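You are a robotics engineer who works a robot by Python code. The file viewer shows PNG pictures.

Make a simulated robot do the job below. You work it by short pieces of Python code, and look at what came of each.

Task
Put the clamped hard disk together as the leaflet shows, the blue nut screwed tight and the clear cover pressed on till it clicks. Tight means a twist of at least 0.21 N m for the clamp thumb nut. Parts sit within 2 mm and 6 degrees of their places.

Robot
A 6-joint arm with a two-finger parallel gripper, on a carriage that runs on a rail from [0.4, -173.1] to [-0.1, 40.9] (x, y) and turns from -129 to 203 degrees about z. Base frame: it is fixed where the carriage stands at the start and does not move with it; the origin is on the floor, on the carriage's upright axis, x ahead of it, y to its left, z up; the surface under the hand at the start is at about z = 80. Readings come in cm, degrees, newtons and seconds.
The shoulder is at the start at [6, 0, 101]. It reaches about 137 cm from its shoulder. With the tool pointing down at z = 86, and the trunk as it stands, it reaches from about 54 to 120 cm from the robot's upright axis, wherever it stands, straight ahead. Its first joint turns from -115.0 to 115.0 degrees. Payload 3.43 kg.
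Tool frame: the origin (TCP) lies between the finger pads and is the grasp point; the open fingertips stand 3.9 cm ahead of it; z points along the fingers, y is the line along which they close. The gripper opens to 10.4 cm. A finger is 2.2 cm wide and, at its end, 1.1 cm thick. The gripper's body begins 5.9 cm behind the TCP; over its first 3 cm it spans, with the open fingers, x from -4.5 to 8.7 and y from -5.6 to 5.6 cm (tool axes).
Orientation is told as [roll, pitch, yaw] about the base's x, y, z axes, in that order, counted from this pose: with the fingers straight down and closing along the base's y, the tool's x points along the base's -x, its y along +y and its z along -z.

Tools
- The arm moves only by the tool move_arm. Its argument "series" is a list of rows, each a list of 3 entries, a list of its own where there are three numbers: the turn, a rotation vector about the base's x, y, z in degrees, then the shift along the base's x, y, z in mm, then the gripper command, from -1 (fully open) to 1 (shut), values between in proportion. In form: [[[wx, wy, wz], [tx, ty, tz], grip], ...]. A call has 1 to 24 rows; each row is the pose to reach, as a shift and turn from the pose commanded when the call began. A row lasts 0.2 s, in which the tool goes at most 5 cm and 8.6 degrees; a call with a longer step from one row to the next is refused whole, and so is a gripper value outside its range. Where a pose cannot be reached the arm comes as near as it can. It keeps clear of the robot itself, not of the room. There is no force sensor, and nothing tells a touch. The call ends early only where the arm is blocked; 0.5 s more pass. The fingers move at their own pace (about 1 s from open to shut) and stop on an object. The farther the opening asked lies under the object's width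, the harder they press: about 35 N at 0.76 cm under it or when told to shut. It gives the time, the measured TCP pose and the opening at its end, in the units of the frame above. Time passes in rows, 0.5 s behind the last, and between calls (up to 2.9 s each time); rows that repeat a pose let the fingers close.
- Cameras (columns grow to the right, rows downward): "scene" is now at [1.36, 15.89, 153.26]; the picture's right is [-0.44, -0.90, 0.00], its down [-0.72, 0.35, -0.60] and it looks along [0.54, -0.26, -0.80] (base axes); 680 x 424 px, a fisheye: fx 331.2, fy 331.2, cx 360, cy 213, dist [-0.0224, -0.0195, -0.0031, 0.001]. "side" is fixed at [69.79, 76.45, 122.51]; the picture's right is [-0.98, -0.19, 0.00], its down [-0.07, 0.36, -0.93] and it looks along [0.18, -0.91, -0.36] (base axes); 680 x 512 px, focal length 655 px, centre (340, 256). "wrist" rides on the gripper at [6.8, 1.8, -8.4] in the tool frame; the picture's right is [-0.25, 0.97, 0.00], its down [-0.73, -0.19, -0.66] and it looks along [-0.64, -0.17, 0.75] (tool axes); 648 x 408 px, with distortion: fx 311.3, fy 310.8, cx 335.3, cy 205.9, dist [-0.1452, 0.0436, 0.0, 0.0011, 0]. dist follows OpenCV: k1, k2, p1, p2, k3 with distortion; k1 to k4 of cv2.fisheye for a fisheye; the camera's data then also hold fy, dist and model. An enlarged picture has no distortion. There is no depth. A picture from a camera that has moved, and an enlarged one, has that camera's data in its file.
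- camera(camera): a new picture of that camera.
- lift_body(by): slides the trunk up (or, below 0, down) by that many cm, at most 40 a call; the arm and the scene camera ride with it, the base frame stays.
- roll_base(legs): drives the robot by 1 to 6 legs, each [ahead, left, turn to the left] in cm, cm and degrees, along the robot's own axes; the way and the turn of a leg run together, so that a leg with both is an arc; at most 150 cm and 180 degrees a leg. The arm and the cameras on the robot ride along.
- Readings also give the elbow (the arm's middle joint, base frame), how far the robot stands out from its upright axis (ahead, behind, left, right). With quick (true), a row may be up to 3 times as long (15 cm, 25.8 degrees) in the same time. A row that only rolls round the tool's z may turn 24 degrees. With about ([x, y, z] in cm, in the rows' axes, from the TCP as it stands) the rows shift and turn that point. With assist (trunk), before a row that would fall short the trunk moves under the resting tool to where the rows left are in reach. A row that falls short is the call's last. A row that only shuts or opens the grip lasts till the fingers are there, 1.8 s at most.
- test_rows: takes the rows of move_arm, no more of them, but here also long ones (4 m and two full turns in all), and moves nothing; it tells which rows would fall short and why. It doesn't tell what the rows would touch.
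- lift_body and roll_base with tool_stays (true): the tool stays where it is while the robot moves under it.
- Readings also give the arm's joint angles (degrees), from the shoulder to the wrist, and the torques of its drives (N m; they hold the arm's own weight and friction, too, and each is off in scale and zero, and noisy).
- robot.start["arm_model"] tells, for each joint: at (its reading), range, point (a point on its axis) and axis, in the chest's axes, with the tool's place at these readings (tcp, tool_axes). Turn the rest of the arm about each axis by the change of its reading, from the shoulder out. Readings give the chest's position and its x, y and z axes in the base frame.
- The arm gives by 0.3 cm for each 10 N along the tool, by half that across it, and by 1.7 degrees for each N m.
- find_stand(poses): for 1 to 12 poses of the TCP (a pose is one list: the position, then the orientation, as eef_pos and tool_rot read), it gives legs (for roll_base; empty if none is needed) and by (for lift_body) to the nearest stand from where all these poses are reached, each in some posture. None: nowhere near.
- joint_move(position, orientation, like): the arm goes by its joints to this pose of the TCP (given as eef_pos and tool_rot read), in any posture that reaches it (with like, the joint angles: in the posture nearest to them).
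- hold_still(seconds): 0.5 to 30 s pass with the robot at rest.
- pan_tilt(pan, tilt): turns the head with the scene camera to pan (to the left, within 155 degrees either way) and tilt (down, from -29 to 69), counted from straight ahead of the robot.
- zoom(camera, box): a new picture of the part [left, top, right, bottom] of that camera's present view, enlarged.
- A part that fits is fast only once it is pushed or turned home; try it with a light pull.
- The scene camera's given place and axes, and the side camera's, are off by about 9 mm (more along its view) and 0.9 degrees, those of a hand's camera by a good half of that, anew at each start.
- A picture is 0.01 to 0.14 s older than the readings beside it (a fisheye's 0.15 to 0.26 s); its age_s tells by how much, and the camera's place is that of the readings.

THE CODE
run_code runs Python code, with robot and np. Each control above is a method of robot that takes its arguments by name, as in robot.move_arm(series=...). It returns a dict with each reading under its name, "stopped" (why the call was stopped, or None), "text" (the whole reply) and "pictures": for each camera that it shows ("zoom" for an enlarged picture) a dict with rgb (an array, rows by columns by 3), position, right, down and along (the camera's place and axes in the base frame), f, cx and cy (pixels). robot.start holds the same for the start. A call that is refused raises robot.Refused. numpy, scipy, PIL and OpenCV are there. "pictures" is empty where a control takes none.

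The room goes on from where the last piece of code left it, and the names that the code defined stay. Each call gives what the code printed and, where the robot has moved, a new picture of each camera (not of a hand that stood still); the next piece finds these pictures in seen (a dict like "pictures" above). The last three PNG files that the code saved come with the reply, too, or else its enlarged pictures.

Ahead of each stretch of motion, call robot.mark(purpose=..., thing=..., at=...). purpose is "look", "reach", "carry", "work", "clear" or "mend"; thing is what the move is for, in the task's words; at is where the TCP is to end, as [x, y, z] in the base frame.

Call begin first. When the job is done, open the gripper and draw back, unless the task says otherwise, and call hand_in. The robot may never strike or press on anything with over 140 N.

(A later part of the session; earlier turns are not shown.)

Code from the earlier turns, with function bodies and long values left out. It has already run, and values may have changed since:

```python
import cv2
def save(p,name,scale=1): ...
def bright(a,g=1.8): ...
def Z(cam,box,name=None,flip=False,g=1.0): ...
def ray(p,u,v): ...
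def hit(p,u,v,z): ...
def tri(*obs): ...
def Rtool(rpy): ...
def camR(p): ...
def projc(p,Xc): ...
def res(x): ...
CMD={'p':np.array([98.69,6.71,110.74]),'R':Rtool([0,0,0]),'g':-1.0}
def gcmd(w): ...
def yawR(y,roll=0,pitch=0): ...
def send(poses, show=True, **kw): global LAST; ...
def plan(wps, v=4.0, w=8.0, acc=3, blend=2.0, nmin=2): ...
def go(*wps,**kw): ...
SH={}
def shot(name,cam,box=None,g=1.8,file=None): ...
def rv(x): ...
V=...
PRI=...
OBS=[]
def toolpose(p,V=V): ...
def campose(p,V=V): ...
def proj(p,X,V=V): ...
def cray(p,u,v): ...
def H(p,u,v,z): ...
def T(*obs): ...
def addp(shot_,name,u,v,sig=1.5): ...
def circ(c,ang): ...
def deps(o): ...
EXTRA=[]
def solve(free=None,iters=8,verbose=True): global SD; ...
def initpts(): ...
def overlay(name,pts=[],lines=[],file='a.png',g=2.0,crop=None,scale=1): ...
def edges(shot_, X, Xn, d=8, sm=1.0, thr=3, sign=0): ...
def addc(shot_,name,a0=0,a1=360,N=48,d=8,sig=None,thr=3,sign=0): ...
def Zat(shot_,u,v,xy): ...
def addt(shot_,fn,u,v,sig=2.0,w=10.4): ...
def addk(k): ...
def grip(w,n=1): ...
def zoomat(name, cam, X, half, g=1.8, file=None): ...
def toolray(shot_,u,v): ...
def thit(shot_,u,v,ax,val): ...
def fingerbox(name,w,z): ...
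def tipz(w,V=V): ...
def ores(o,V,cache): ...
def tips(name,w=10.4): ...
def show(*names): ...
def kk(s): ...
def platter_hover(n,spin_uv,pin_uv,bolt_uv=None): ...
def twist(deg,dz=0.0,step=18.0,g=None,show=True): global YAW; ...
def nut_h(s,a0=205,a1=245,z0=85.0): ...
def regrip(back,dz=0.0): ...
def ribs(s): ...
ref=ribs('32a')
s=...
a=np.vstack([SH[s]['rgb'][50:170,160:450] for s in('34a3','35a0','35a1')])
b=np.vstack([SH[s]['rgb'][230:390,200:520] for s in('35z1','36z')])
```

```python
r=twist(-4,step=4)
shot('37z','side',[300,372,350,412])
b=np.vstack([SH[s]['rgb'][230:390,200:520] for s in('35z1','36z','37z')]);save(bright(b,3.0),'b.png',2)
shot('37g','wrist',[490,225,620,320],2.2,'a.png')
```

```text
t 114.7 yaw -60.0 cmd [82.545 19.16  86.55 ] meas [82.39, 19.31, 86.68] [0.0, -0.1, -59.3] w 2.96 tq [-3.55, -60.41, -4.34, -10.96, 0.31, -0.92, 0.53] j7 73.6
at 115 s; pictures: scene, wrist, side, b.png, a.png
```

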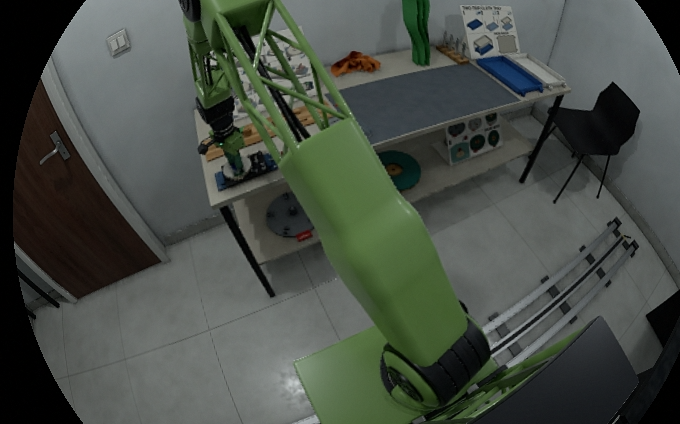

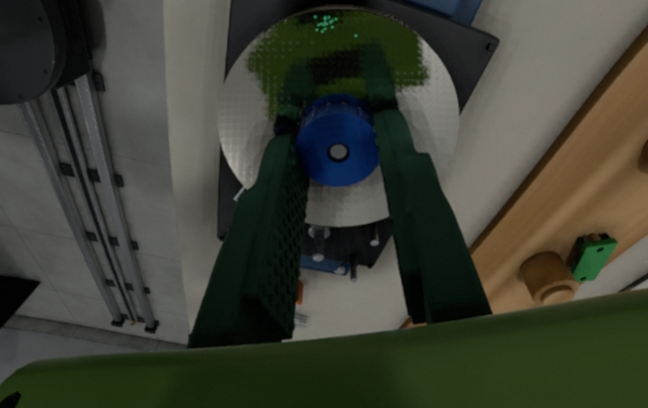

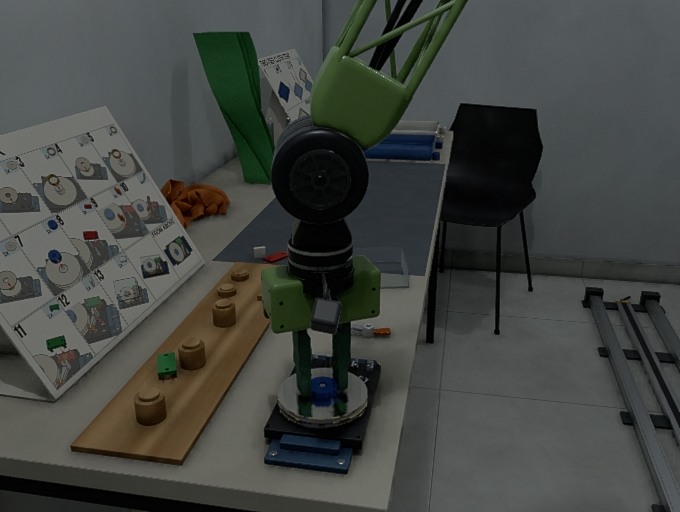

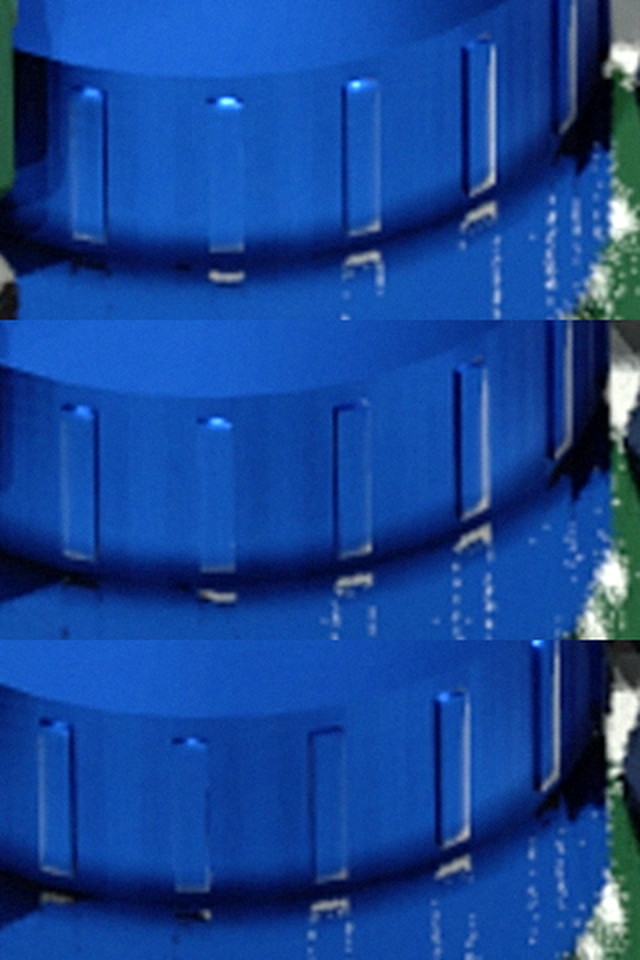

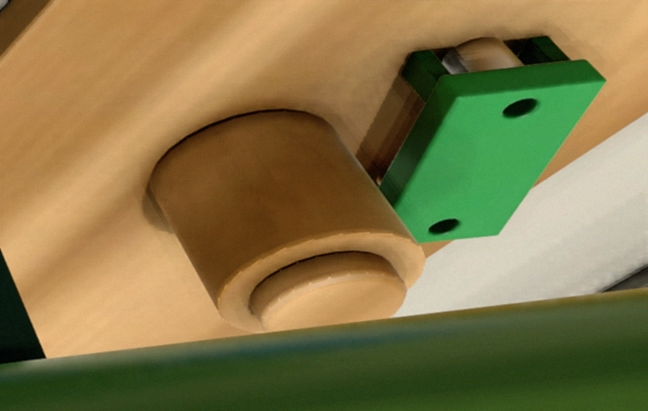

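```python
shot('38r','side',[243,238,299,272],2.5,'a.png');shot('38sc','scene',[328,92,356,114],1.8,'b.png')
save(bright(cv2.resize(SH['s_c']['rgb'][225:385,90:270],None,fx=4,fy=4,interpolation=cv2.INTER_CUBIC),2.2),'c.png')
print(SH['38sc']['position'],SH['sc1']['position'],SH['18sc']['position'])
```

```text
[  1.36  15.89 153.27] [  1.36  15.89 153.26] [  1.37  15.89 153.27]
at 115 s; pictures: a.png, b.png, c.png
```

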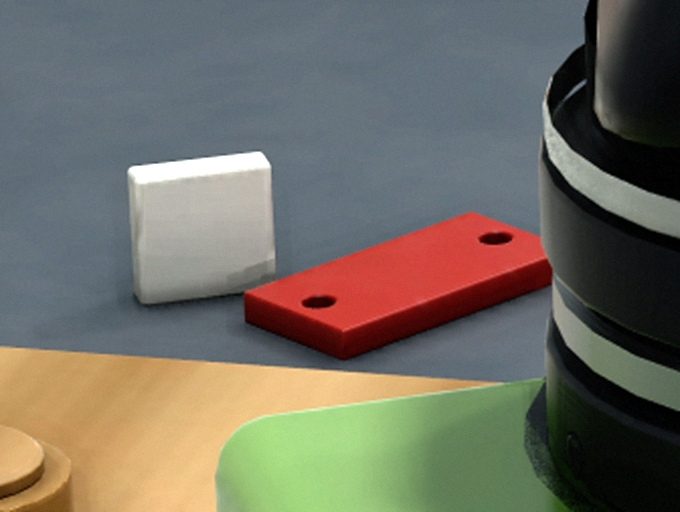

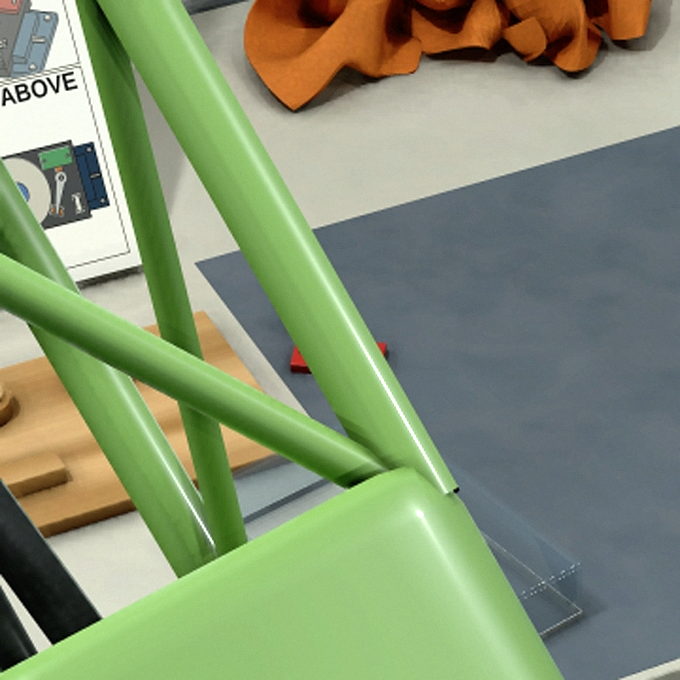

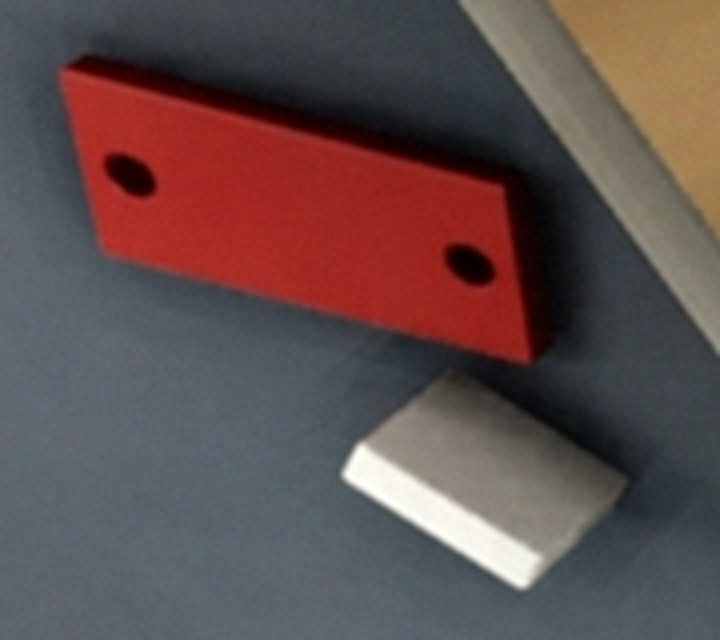

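```python
_ores2=ores;_deps=deps
def ores(o,V,cache):
    if o['kind']=='fn':
        p=SH[o['shot']];key=(p['cam'],p['k'])
        if key not in cache: cache[key]=campose(p,V)
        R,t=cache[key]
        return (projc(p,(o['fn'](V)-t)@R)[0]-o['uv'])/o['sig']
    return _ores2(o,V,cache)
def deps(o):
    if o['kind']=='fn':
        p=SH[o['shot']]; return [p['cam']]+(['k%d'%p['k']] if p['cam']=='wrist' else [])+o['deps']
    return _deps(o)
def bodypt(b,loc):
    a=np.radians(b[3]); loc=np.atleast_2d(loc)
    return np.c_[b[0]+loc[:,0]*np.cos(a)-loc[:,1]*np.sin(a),b[1]+loc[:,0]*np.sin(a)+loc[:,1]*np.cos(a),b[2]+loc[:,2]]
def addb(shot_,body,dim,locfn,u,v,sig=1.5):
    addk(SH[shot_]['k'])
    OBS.append(dict(shot=shot_,kind='fn',name=body,deps=[body,dim],fn=lambda V:bodypt(V[body],locfn(V[dim]))[0],uv=np.array([u,v],float),sig=sig))
def corner(sx,sy,top=1): return lambda d:[sx*d[0]/2,sy*d[1]/2,0 if top else -d[2]]
def hole(sx): return lambda d:[sx*d[3]/2,0,0]
def boxlines(b,d):
    t=[[sx*d[0]/2,sy*d[1]/2] for sx,sy in((1,1),(1,-1),(-1,-1),(-1,1),(1,1))]
    return [bodypt(b,[q+[0] for q in t]),bodypt(b,[q+[-d[2]] for q in t])]+[bodypt(b,[q+[0],q+[-d[2]]]) for q in t[:4]]
V['red']=np.array([100.7,-25.3,80.55,57.]);V['redD']=np.array([4.4,2.1,0.4,3.4])
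V['fil']=np.array([103.3,-26.3,81.9,35.]);V['filD']=np.array([2.0,0.5,1.8])
PRI['redD']=(V['redD'].copy(),np.array([1,1,1,.02]))
c4=lambda u,v:(90+(u+.5)/4-.5,225+(v+.5)/4-.5)
for fn,uv in((corner(-1,1),(62,70)),(corner(1,1),(504,185)),(corner(1,-1),(531,363)),(corner(-1,-1),(102,251)),(hole(-1),(131,175)),(hole(1),(470,264)),(corner(1,1,0),(523,172)),(corner(1,-1,0),(551,345))): addb('s_c','red','redD',fn,*c4(*uv),1)
for fn,uv in((corner(1,1),(343,329)),(corner(1,-1),(245,292)),(corner(-1,-1),(472,212)),(hole(-1),(496,238)),(hole(1),(319,302)),(corner(1,1,0),(345,360)),(corner(1,-1,0),(245,321))): addb('38r','red','redD',fn,*uv,2)
for fn,uv in((hole(1),(220,237)),(hole(-1),(290,241)),(corner(1,-1),(212,224)),(corner(-1,-1),(304,229)),(corner(-1,1),(301,257)),(corner(1,1),(208,252))): addb('18sc','red','redD',fn,*uv,1.5)
for fn,uv in((corner(-1,-1),(341,474)),(corner(-1,1),(359,443)),(corner(1,1),(543,558)),(corner(1,-1),(524,591)),(corner(-1,1,0),(453,370)),(corner(1,1,0),(629,482))): addb('s_c','fil','filD',fn,*c4(*uv),1)
for fn,uv in((corner(1,-1),(126,165)),(corner(1,1),(135,183)),(corner(-1,1),(272,167)),(corner(-1,-1),(263,151)),(corner(1,1,0),(143,305))): addb('38r','fil','filD',fn,*uv,2.5)
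OBS[:]=[o for o in OBS if o['name'] not in('redA','redB')]
for n in('redA','redB'): V.pop(n,None)
solve(verbose=False);show('red','redD','fil','filD','scene')
overlay('38r',[],boxlines(V['red'],V['redD'])+boxlines(V['fil'],V['filD']),file='a.png',g=2.5)
overlay('18sc',[],boxlines(V['red'],V['redD'])+boxlines(V['fil'],V['filD']),file='b.png',crop=(170,150,350,290),scale=4)
print(boxlines(V['red'],V['redD'])[0],boxlines(V['fil'],V['filD'])[0]);show('bMM','pin1','pin2','pivot')
```

```text
red [100.818 -25.442  80.467  57.988] [0.06  0.09  0.061 0.356]
redD [4.376 2.14  0.442 3.401] [0.029 0.029 0.025 0.018]
fil [103.823 -25.208  81.932  29.444] [0.064 0.1   0.067 1.098]
filD [1.99  0.592 1.892] [0.023 0.049 0.038]
scene [ 0.308  0.432 -0.55   0.96  -0.215  0.836] [0.127 0.231 0.159 0.278 0.357 0.447]
[[101.071 -23.02   80.467]
 [102.885 -24.154  80.467]
 [100.566 -27.865  80.467]
 [ 98.751 -26.73   80.467]
 [101.071 -23.02   80.467]] [[104.544 -24.461  81.932]
 [104.835 -24.977  81.932]
 [103.102 -25.955  81.932]
 [102.811 -25.439  81.932]
 [104.544 -24.461  81.932]]
bMM [ 94.744 -20.837  80.73 ] [0.067 0.148 0.131]
pin1 [85.901 14.159 83.983] [0.018 0.019 0.029]
pin2 [85.906 10.758 83.972] [0.02  0.025 0.03 ]
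pivot [83.361 12.456 84.173] [0.02  0.024 0.031]
at 115 s; pictures: a.png, b.png
```

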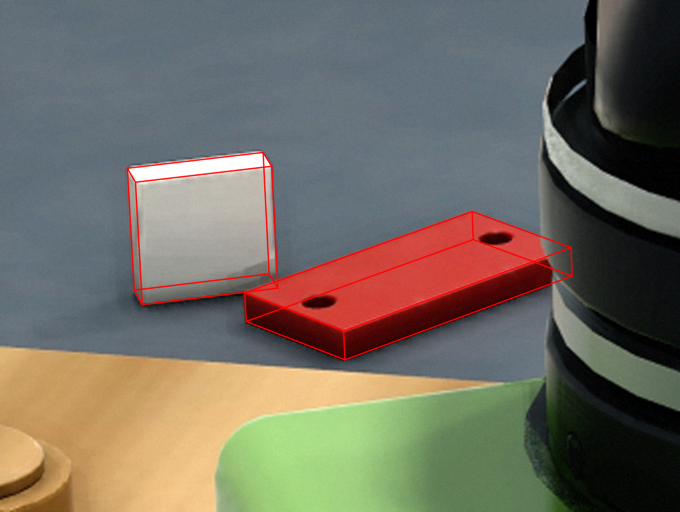

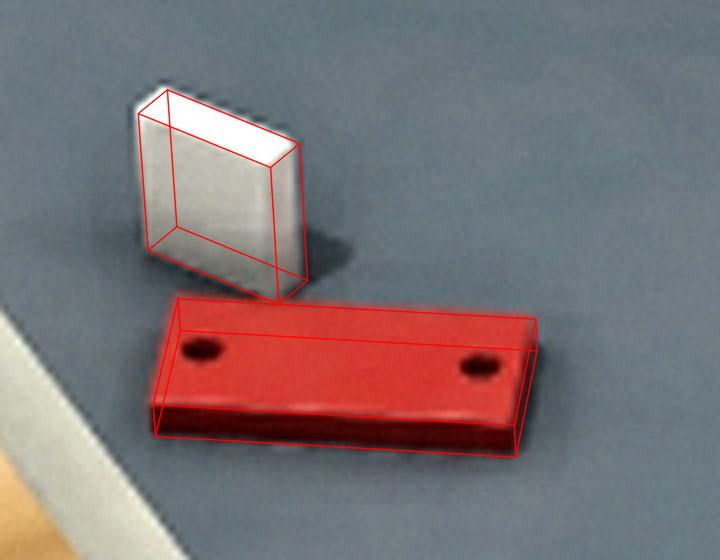

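```python
for s,f in(('9b','a.png'),('26c','b.png'),('26f','c.png')): save(bright(SH[s]['rgb'],2.0),f,1.5)
for s in('9b','26c','26f','26d','8b'): print(s,kk(s),V.get(kk(s)))
```

```text
9b k9 [ 0.001 -0.001 -0.     0.011  0.013  0.01 ]
26c k30 None
26f k30 None
26d k30 None
8b k8 [ 0.105 -0.002  0.009  0.028  0.061 -0.059]
at 115 s; pictures: a.png, b.png, c.png
```

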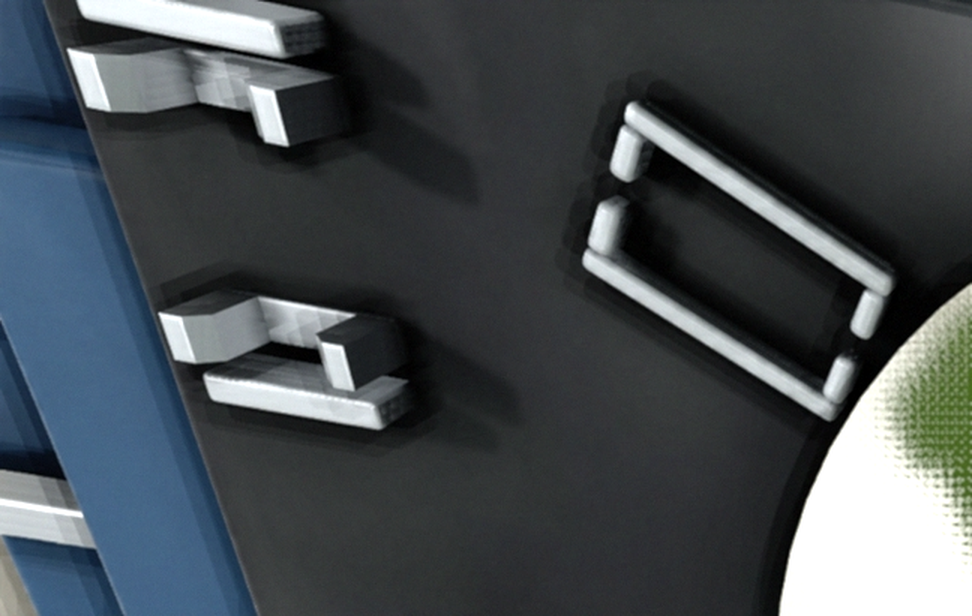

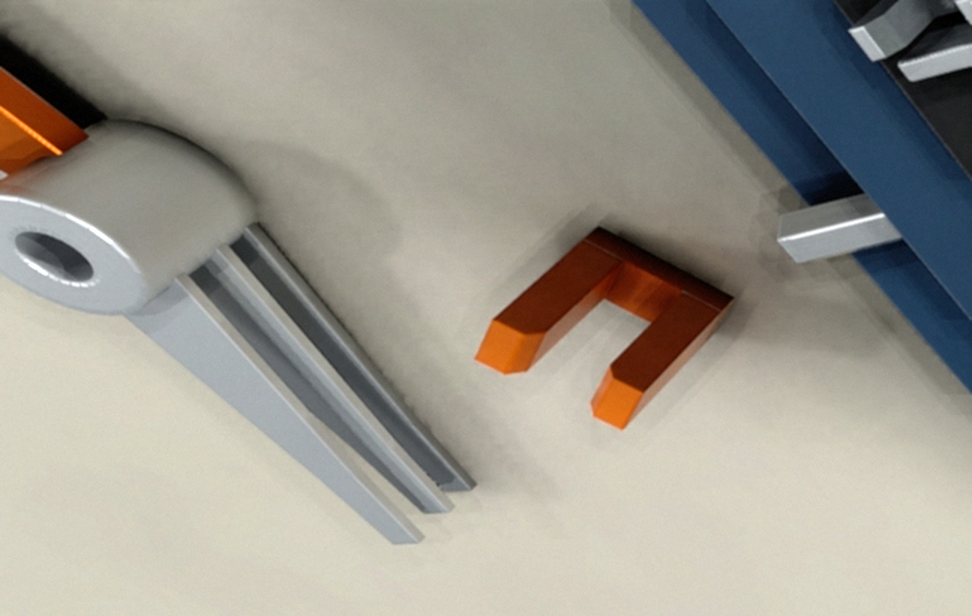

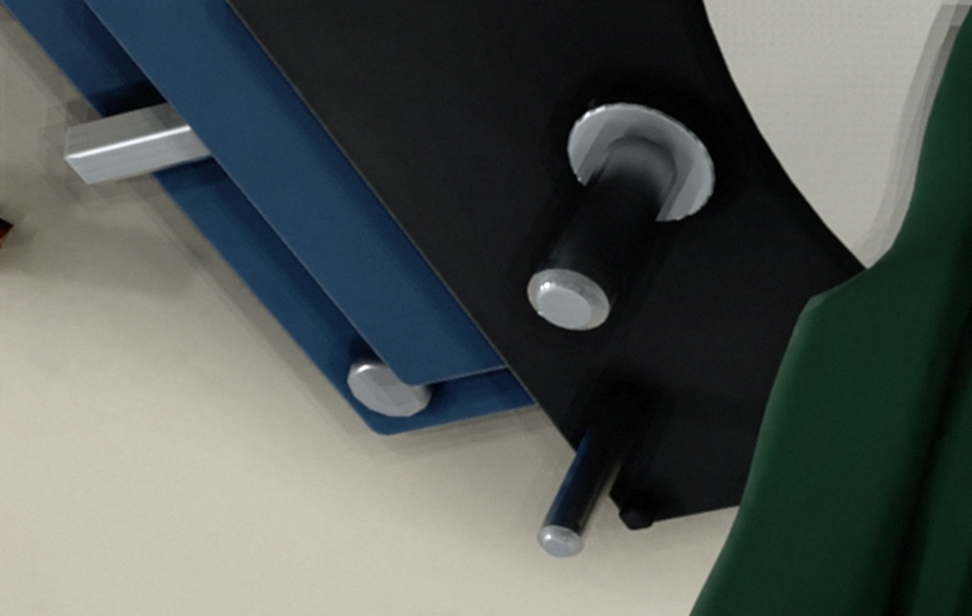

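```python
f15=lambda u,v:((u+.5)/1.5-.5,(v+.5)/1.5-.5)
addk(SH['26f']['k']);PRI[kk('26f')]=(np.array([0,0,0,0,0,0.2]),np.array([.3,.3,.3,.08,.08,.1]))
addp('26f','pivot',*f15(565,306),1.5);addp('26f','pin2',*f15(559,544),1.5);addp('26f','boltMP',*f15(387,391),3);addp('26d','boltMM',31,238,2.5);addp('26w','boltPP',494,139,0.8);addp('26a','spin',304,229,5)
addp('9c','pivot',*proj('9c',V['pivot'])[0],1000)
V['sock']=np.array([79.3,14.3,82.2,105.]);V['sockD']=np.array([2.1,1.1,0.25])
PRI['sockD']=(V['sockD'].copy(),np.array([1,1,.05]))
for s,L in(('9b',[f15(629,102),f15(896,275),f15(835,421),f15(581,260)]),('8b',[(408,9),(580,130),(535,227),(371,118)]),('26d',[(383,77),None,None,(398,188)]),('sd_end',[(536,316),(470,371),(416,350),(477,295)])):
    for fn,uv in zip((corner(-1,1),corner(1,1),corner(1,-1),corner(-1,-1)),L):
        if uv: addb(s,'sock','sockD',fn,*uv,2.5)
solve(verbose=False);show('sock','sockD',kk('26f'),kk('9b'))
print(T(('26c',*f15(733,297)),('sd_end',410,117)),T(('26c',*f15(598,227)),('sd_end',410,117)),T(('26c',*f15(733,297)),('sd_end',336,131)))
print(H('26c',*f15(733,297),80.04),H('26c',*f15(598,227),80.04),H('sd_end',323,115,80.04),H('sd_end',336,131,80.04),H('sd_end',410,117,80.04))
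print('act hub',T(('26c',*f15(54,257)),('sd3',488,444)),'tip',T(('26c',*f15(408,543)),('sd3',374,435)))
save(bright(SH['9c']['rgb'],2.2),'a.png');print(proj('9c',[V['pivot'],V['pin1'],V['pin2']]))
overlay('sd_end',[],boxlines(V['sock'],V['sockD']),file='b.png',crop=(300,0,640,400),scale=2)
```

```text
sock [79.318 14.29  82.327 65.845] [0.021 0.029 0.044 0.447]
sockD [1.887 1.154 0.25 ] [0.017 0.017 0.05 ]
k30 [-0.151 -0.138  0.085 -0.012 -0.004  0.306] [0.18  0.222 0.148 0.032 0.032 0.036]
k9 [ 0.033 -0.03   0.009  0.057  0.028 -0.044] [0.144 0.149 0.187 0.027 0.023 0.036]
(array([81.929,  7.651, 82.733]), [0.3999257956620457, 0.399925795662021]) (array([82.399,  3.534, 80.05 ]), [0.010712361928093774, 0.010712361928090507]) (array([83.69 ,  4.243, 79.995]), [0.00412136531822557, 0.004121365318247263])
[83.663  4.297 80.04 ] [82.414  3.515 80.04 ] [84.041  3.766 80.04 ] [83.678  4.315 80.04 ] [82.391  3.528 80.04 ]
act hub (array([80.632, -0.472, 81.693]), [0.007528163265152978, 0.007528163265186]) tip (array([85.514, -1.789, 80.965]), [0.01547774217491779, 0.015477742174919542])
[[301.829 183.749]
 [488.429 356.603]
 [214.537 320.922]]
at 115 s; pictures: a.png, b.png
```

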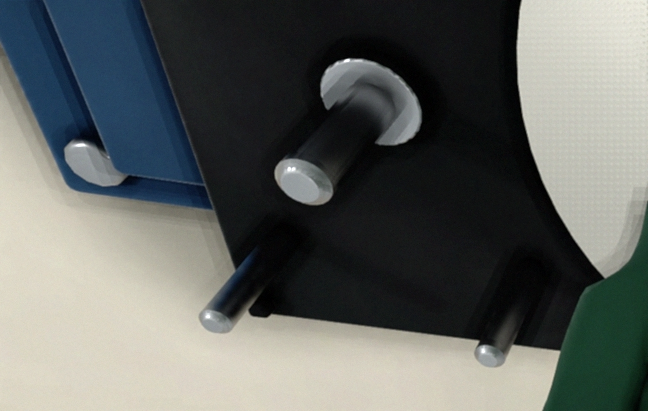

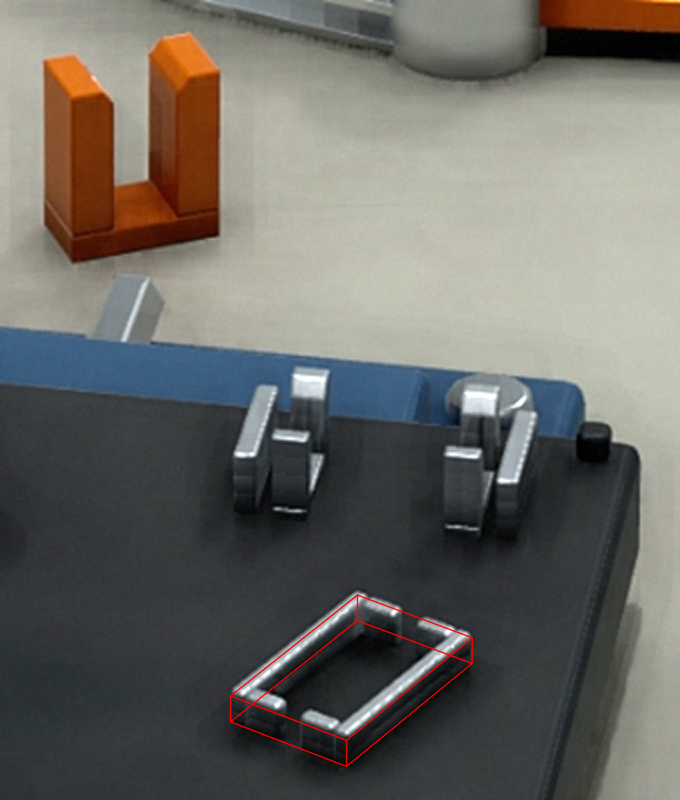

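```python
OBS[:]=[o for o in OBS if o['sig']<500]
addp('9c','pivot',301,184,1.5);addp('9c','pin1',488,357,1.5);addp('9c','pin2',214,322,1.5)
r=twist(-3,step=4)
robot.mark(purpose='clear',thing='blue clamp thumb nut',at=[82.54,19.16,89.5])
c=CMD['p'].copy()
send([(c+[0,0,0.12],CMD['R'],gcmd(4.0))]*2,show=False)
gp=bodypt(V['red'],[-1.7,0,0])[0]
robot.mark(purpose='reach',thing='red magnet plate',at=[gp[0],gp[1],82.55])
r=go(([c[0],c[1],90.5],None,None),([gp[0],gp[1],89.5],yawR(58),gcmd(3.0)),([gp[0],gp[1],85.0],None,None),v=4.2,w=8.3,blend=2)
shot('40w','wrist');shot('40a','wrist',[260,50,420,200],1.8,'a.png');shot('40sd','side',[235,215,315,275],2.2,'b.png');shot('40sdh','side',[270,360,380,440],2.2,'c.png')
```

```text
t 115.4 yaw -63.0 cmd [82.545 19.16  86.55 ] meas [82.52, 19.27, 86.67] [-0.1, 0.0, -62.1] w 2.96 tq [-3.86, -60.3, -4.31, -11.42, 0.4, -0.96, 0.55] j7 76.4
t 120.2 cmd [ 99.922 -26.894  85.   ] meas [99.99, -26.88, 84.94] [-0.1, 0.1, 58.1] w 3.03 tq [-4.99, -71.24, -4.3, -15.54, 0.09, -0.79, 0.2]
at 120 s; pictures: scene, wrist, side, a.png, b.png, c.png
```

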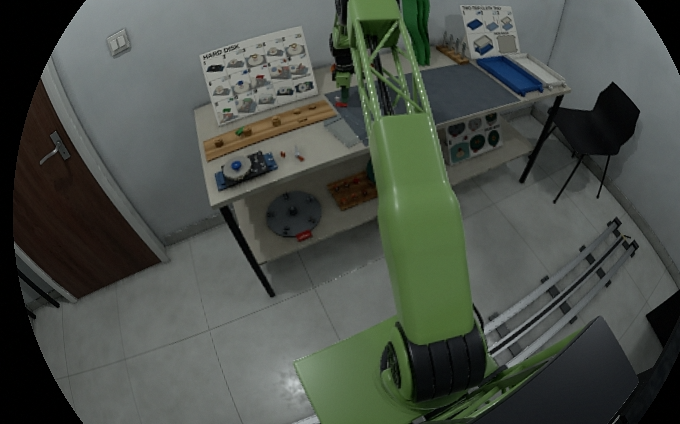

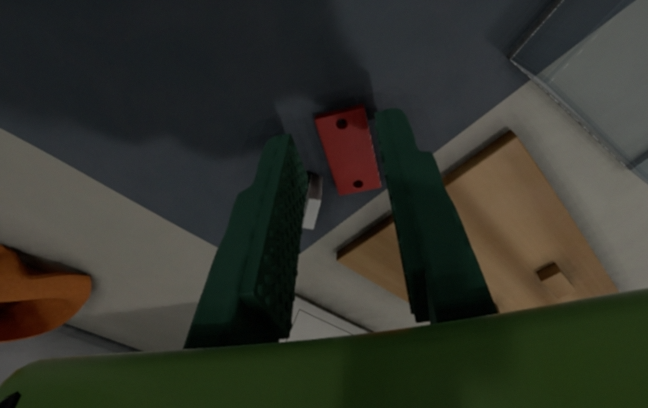

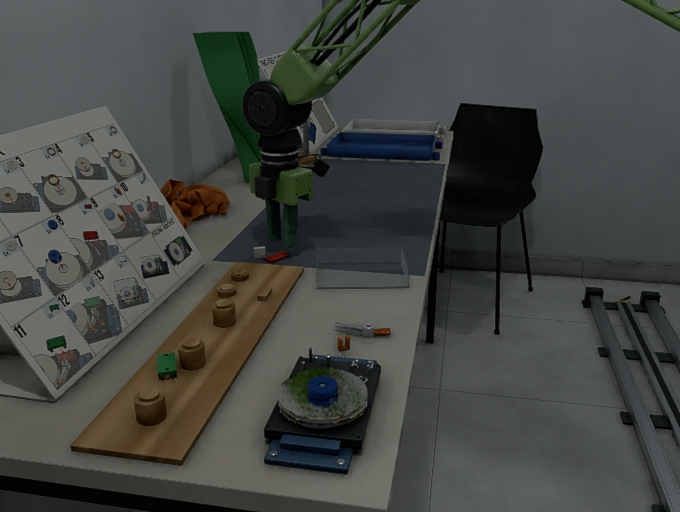

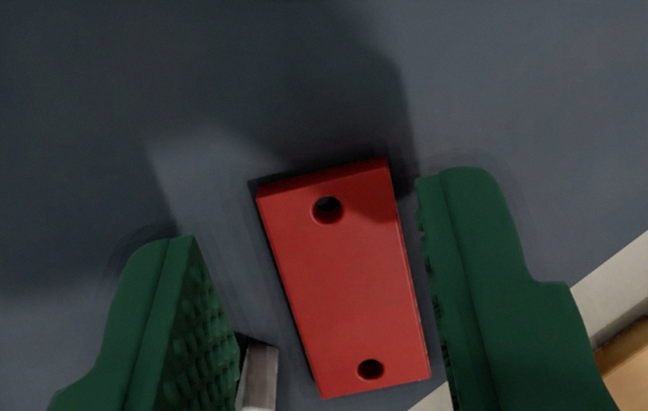

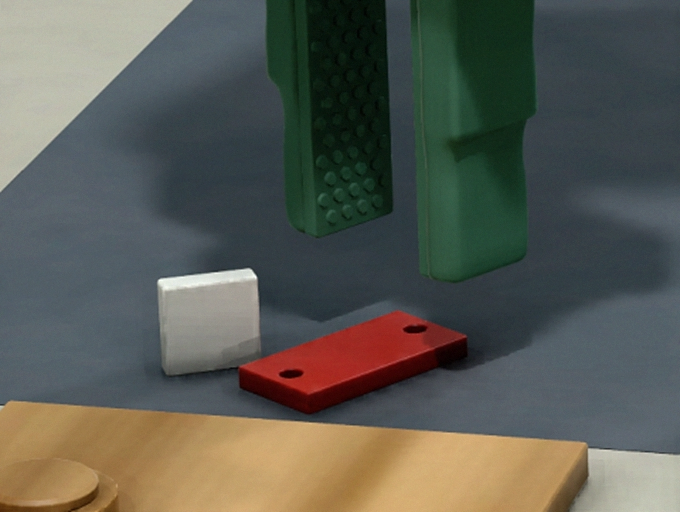

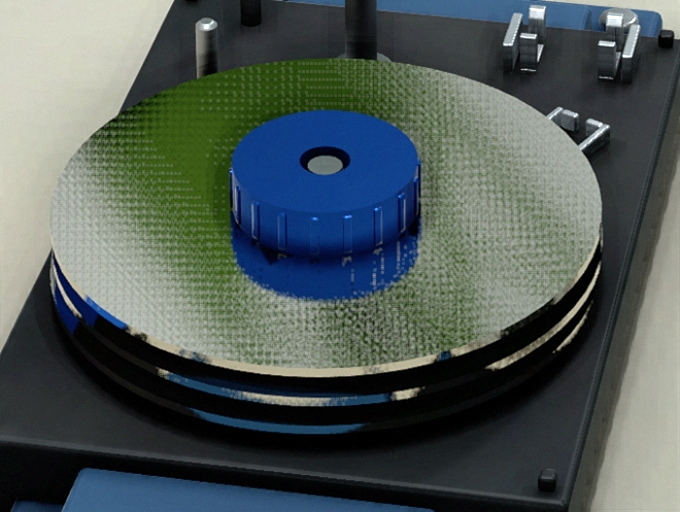

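```python
shot('40c','wrist',[490,0,648,200],2.5,'b.png');shot('40f','wrist',[285,155,365,240],2.2,'c.png')
for fn,uv in((hole(-1),(327.5,209.5)),(hole(1),(370.5,369)),(corner(-1,-1),(255,198)),(corner(-1,1),(389,166)),(corner(1,1),(432,378)),(corner(1,-1),(322,400)),(corner(-1,1,0),(386,156)),(corner(-1,-1,0),(257,186))): addb('40a','red','redD',fn,*uv,1.5)
for fn,uv in((corner(1,1),(309,393)),(corner(1,-1),(239,366)),(corner(-1,-1),(397,309)),(corner(-1,1),(467,335)),(hole(-1),(414,328)),(hole(1),(291,373)),(corner(1,1,0),(309,414))): addb('40sd','red','redD',fn,*uv,2)
addt('40sd',(-1,-1),318,238,2,3.03);addt('40sd',(1,-1),393,211,2,3.03);addt('40sd',(-1,1),420,272,2,3.03)
addt('40a',(1,-1),193,235,2,3.03);addt('40a',(1,1),415,179,2,3.03);addp('40w','bMM',511,131,1)
solve(verbose=False);show('red','redD','fil',kk('40a'),'fing')
print(toolpose(SH['40a'])[1],bodypt(V['red'],[-1.7,0,0]))
overlay('40a',[tips('40a',3.03)],boxlines(V['red'],V['redD'])+boxlines(V['fil'],V['filD']),file='a.png')
```

```text
red [100.755 -25.388  80.517  57.804] [0.042 0.048 0.041 0.222]
redD [4.37  2.174 0.446 3.399] [0.019 0.016 0.02  0.016]
fil [103.762 -25.17   81.972  29.411] [0.047 0.071 0.053 1.097]
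k66 [-0.004  0.019 -0.056  0.057  0.003 -0.039] [0.144 0.144 0.194 0.042 0.048 0.041]
fing [5.279 1.058 3.911 0.184] [0.008 0.01  0.024 0.004]
[ 99.979 -26.891  84.961] [[ 99.85  -26.826  80.517]]
at 120 s; pictures: b.png, c.png, a.png
```

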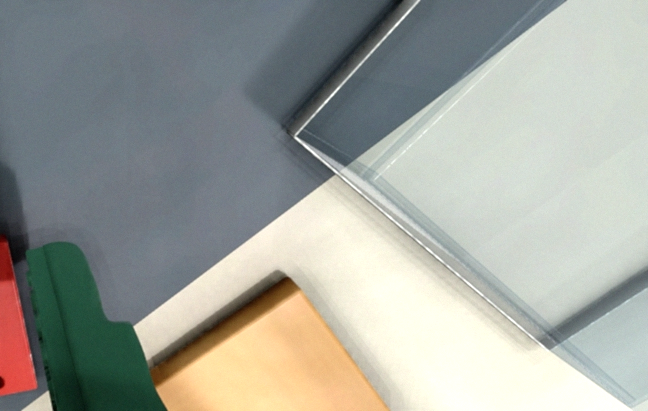

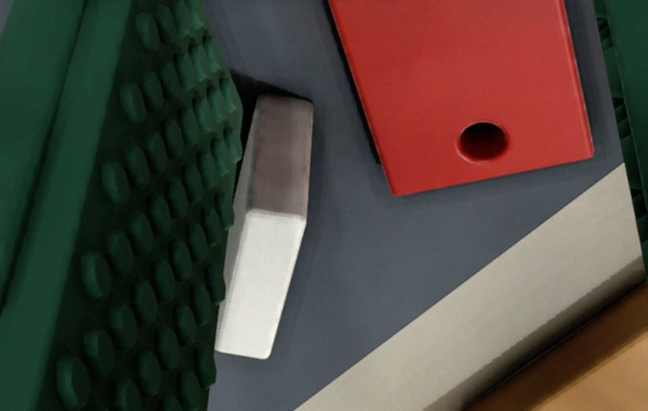

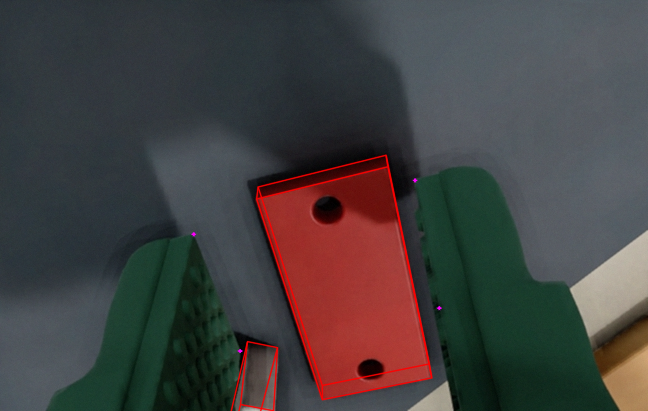

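```python
for fn,uv in((corner(-1,1),(308,217)),(corner(-1,-1),(246,207)),(corner(1,1),(269,360)),(corner(-1,1,0),(315,101)),(corner(-1,-1,0),(257,92))): addb('40f','fil','filD',fn,*uv,2.5)
ps=plan([([99.79,-26.83,82.68],yawR(57.8),gcmd(2.65))],v=1.2)
ps+=[(np.array([99.79,-26.83,82.64]),ps[-1][1],gcmd(1.5))]*3
r=send(ps)
shot('41a','wrist',[260,80,420,250],1.8,'c.png')
if 1.9<r['gripper_width']<2.35:
    robot.mark(purpose='carry',thing='red magnet plate',at=[85.9,10.76,84.7])
    r=go(([99.79,-26.83,89.5],None,None),([85.9,10.76,89.5],yawR(90),None),([85.9,10.76,86.85],None,None),v=4.0,blend=2)
    shot('42w','wrist');shot('42a','wrist',[260,80,420,250],2.2,'a.png');shot('42sd','side',[275,325,345,385],2.2,'b.png')
```

```text
t 122.3 cmd [ 99.79 -26.83  82.64] meas [99.9, -26.78, 82.64] [-0.2, 0.0, 58.1] w 2.22 tq [-3.99, -71.75, -4.17, -15.56, -0.07, -0.81, 0.24]
t 125.8 cmd [85.9  10.76 86.85] meas [85.93, 10.81, 86.85] [0.1, -0.2, 89.9] w 2.22 tq [-3.91, -60.44, -3.64, -11.92, 0.16, -0.91, 0.21]
at 126 s; pictures: scene, wrist, side, c.png, a.png, b.png
```

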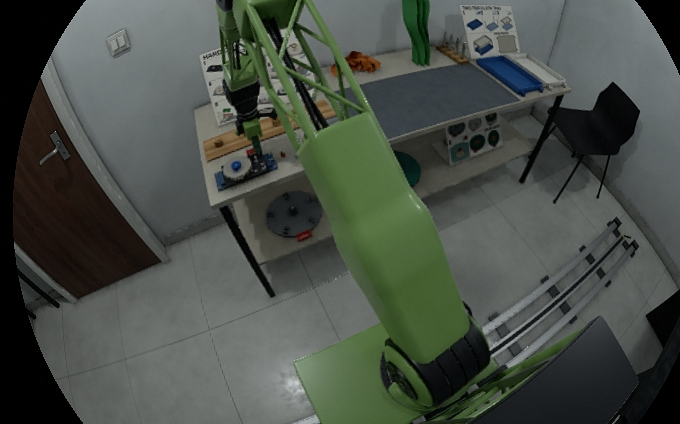

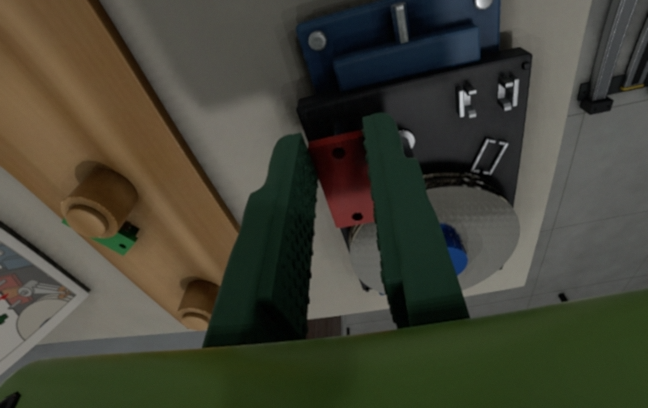

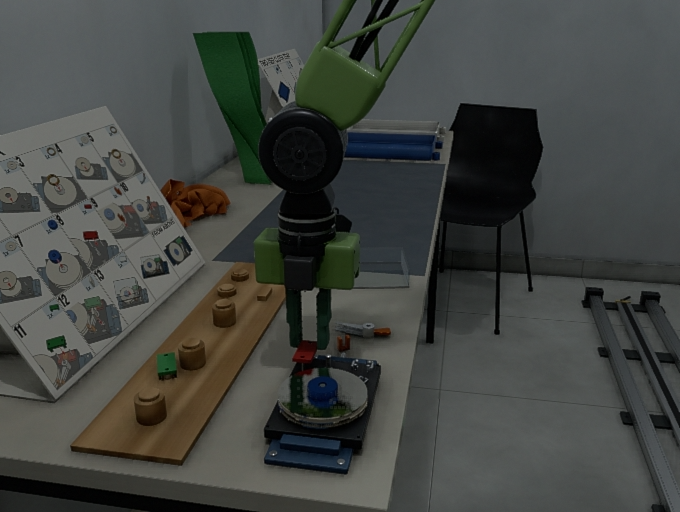

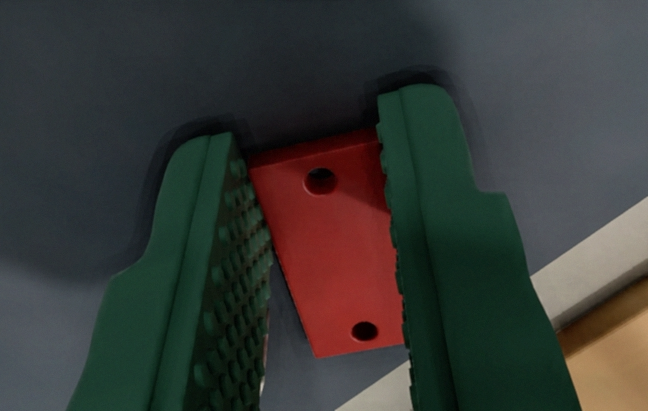

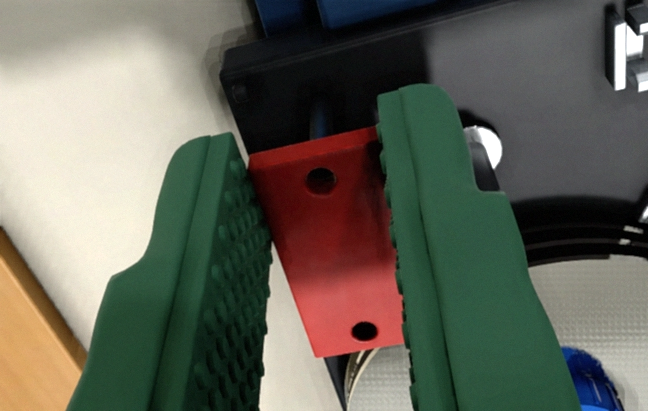

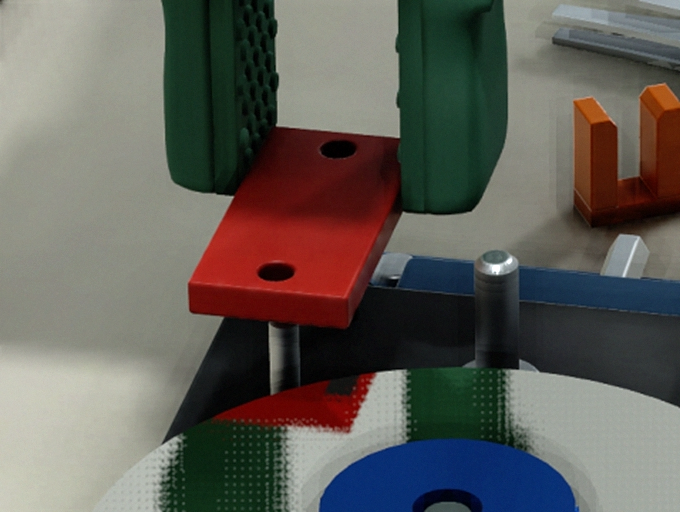

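```python
shot('42b','wrist',[280,0,545,130],1.8,'b.png');shot('42c','wrist',[440,60,545,185],1.8,'c.png');shot('42g','wrist',[40,160,160,270])
addp('42a','hA42',321,181,1.5);addp('42a','hB42',364.5,331,1.5);addp('42sd','hA42',338,148.5,1.5);addp('42sd','hB42',276,271,1.5);addp('42sd','pivot',497,258,1.5)
addt('42sd',(-1,-1),233,195,2,2.22);addt('42sd',(-1,1),402,210,2,2.22)
initpts();print(proj('42b',[V['boltMP'],V['boltMM']]))
save(bright(SH['42g']['rgb'],2),'a.png')
```

```text
[[ 88.346 160.538]
 [487.399  40.909]]
at 126 s; pictures: b.png, c.png, a.png
```

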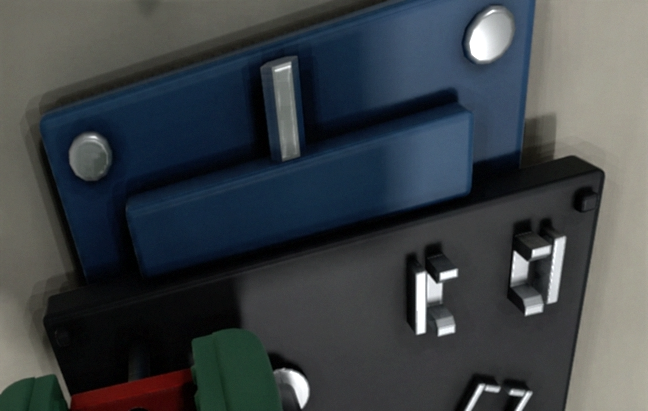

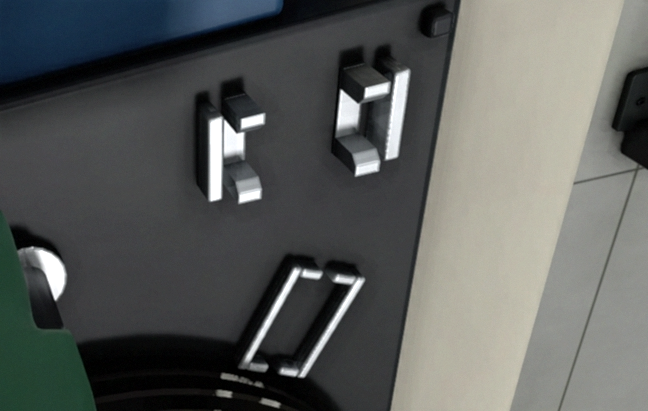

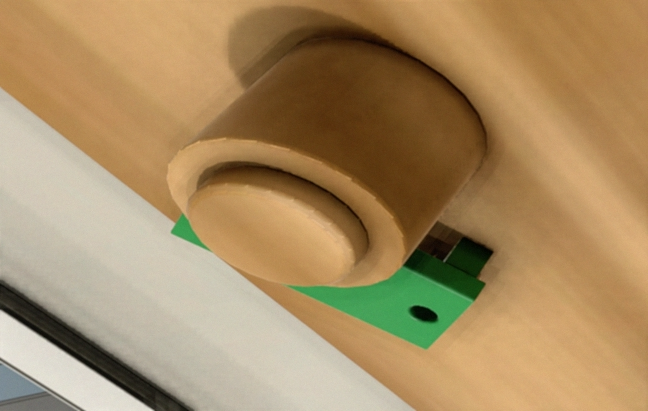

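```python
addp('42b','boltMP',90,158,1.5);addp('42b','boltMM',490,36,1.5);addp('42g','peg2',276,229,3)
for fn,uv in zip((corner(-1,1),corner(1,1),corner(1,-1),corner(-1,-1)),[(366,278),(302,378),(239,367),(295,266)]): addb('42c','sock','sockD',fn,*uv,2)
EXTRA.append((lambda V:(np.linalg.norm(V['hA42']-V['hB42'])-np.linalg.norm(V['pin1']-V['pin2']))/0.01,['hA42','hB42','pin1','pin2']))
solve(verbose=False);show(kk('42a'),'hA42','hB42','pin2','pin1','pivot','sock')
print(V['hA42']-V['pin2'],V['hB42']-V['pin1'])
L=[np.array([V[n],V[n]-[0,0,2]]) for n in('pin1','pin2')]
overlay('42a',[V['hA42'],V['hB42'],V['pin1'],V['pin2']],L,file='a.png',g=2.5);overlay('42sd',[V['hA42'],V['hB42'],V['pin1'],V['pin2']],L,file='b.png')
```

```text
k68 [ 0.021 -0.034 -0.067  0.049  0.057  0.022] [0.143 0.121 0.125 0.02  0.026 0.026]
hA42 [85.936 10.828 84.721] [0.023 0.031 0.034]
hB42 [85.96  14.221 84.725] [0.023 0.03  0.034]
pin2 [85.894 10.765 83.973] [0.018 0.021 0.028]
pin1 [85.89  14.158 83.981] [0.017 0.017 0.028]
pivot [83.346 12.458 84.18 ] [0.017 0.021 0.029]
sock [79.316 14.28  82.299 65.733] [0.019 0.022 0.035 0.402]
[0.042 0.063 0.748] [0.07  0.063 0.745]
at 126 s; pictures: a.png, b.png
```

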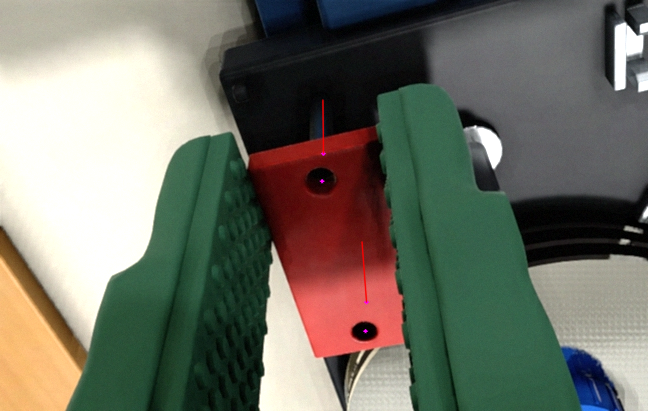

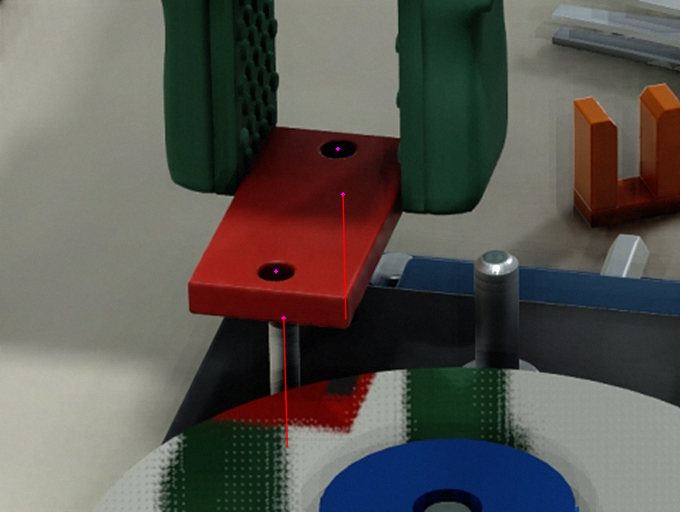

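```python
r=go(([85.858,10.70,86.65],yawR(90.45),None),([85.858,10.70,86.05],None,None),v=0.35,blend=0.1)
shot('43a','wrist',[260,80,420,250],2.2,'a.png');shot('43sd','side',[275,325,345,385],2.2,'b.png')
```

```text
t 127.0 cmd [85.858 10.7   86.05 ] meas [85.84, 10.8, 86.03] [0.1, -0.2, 90.4] w 2.22 tq [-4.01, -61.47, -4.04, -11.49, 0.01, -0.83, 0.23]
at 127 s; pictures: scene, wrist, side, a.png, b.png
```

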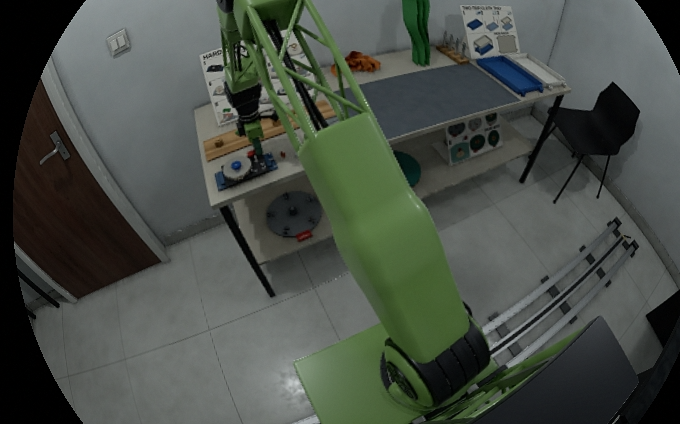

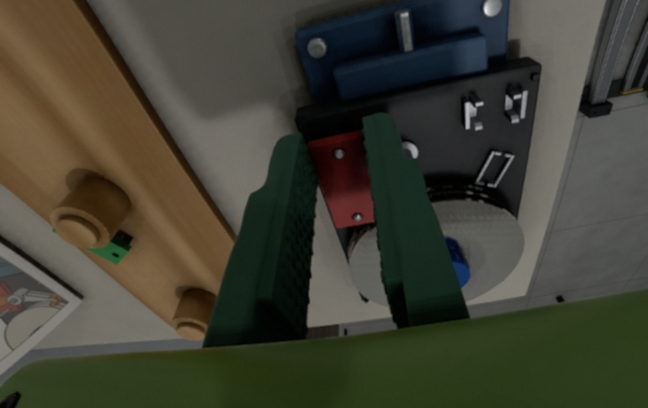

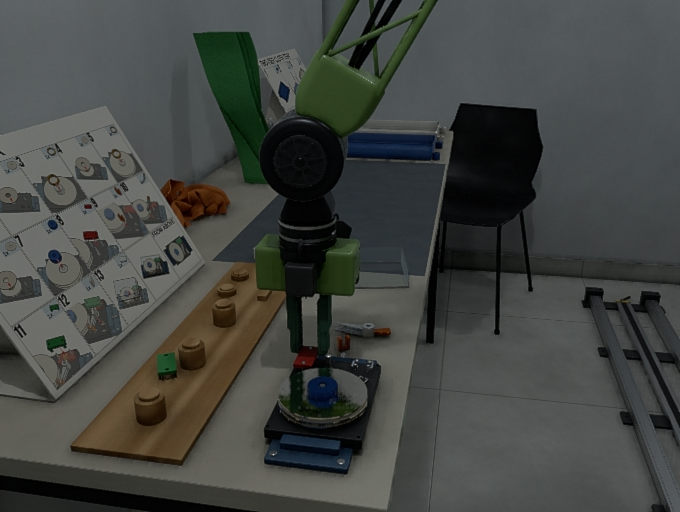

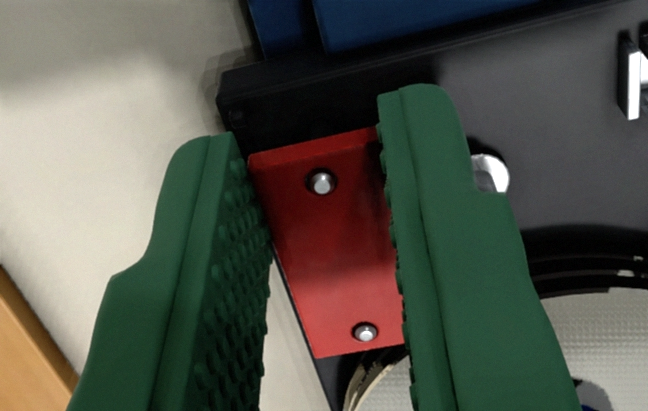

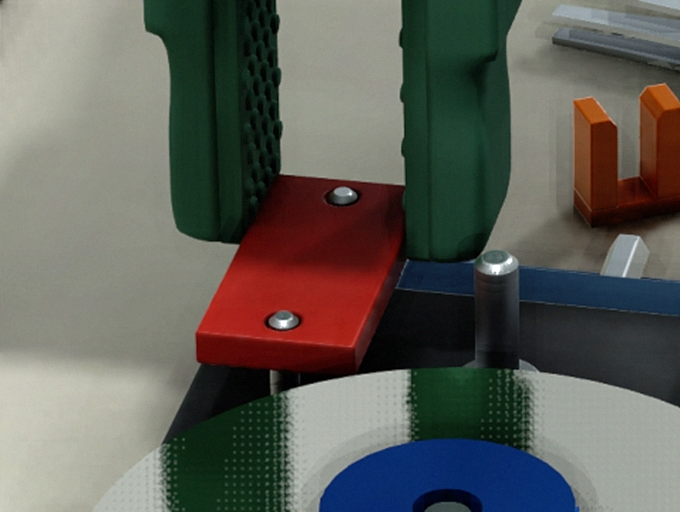

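```python
r=go(([85.858,10.70,84.64],None,None),v=0.55)
shot('44a','wrist',[260,80,420,250],2.2,'a.png');shot('44sd','side',[275,335,345,395],2.2,'b.png');shot('44sc','scene',[235,135,285,185],1.8,'c.png')
```

```text
t 128.2 cmd [85.858 10.7   84.64 ] meas [85.81, 10.77, 84.72] [0.0, -0.3, 90.4] w 2.22 tq [-1.42, -59.95, -4.05, -9.57, -0.27, -0.21, 0.31]
at 128 s; pictures: scene, wrist, side, a.png, b.png, c.png
```

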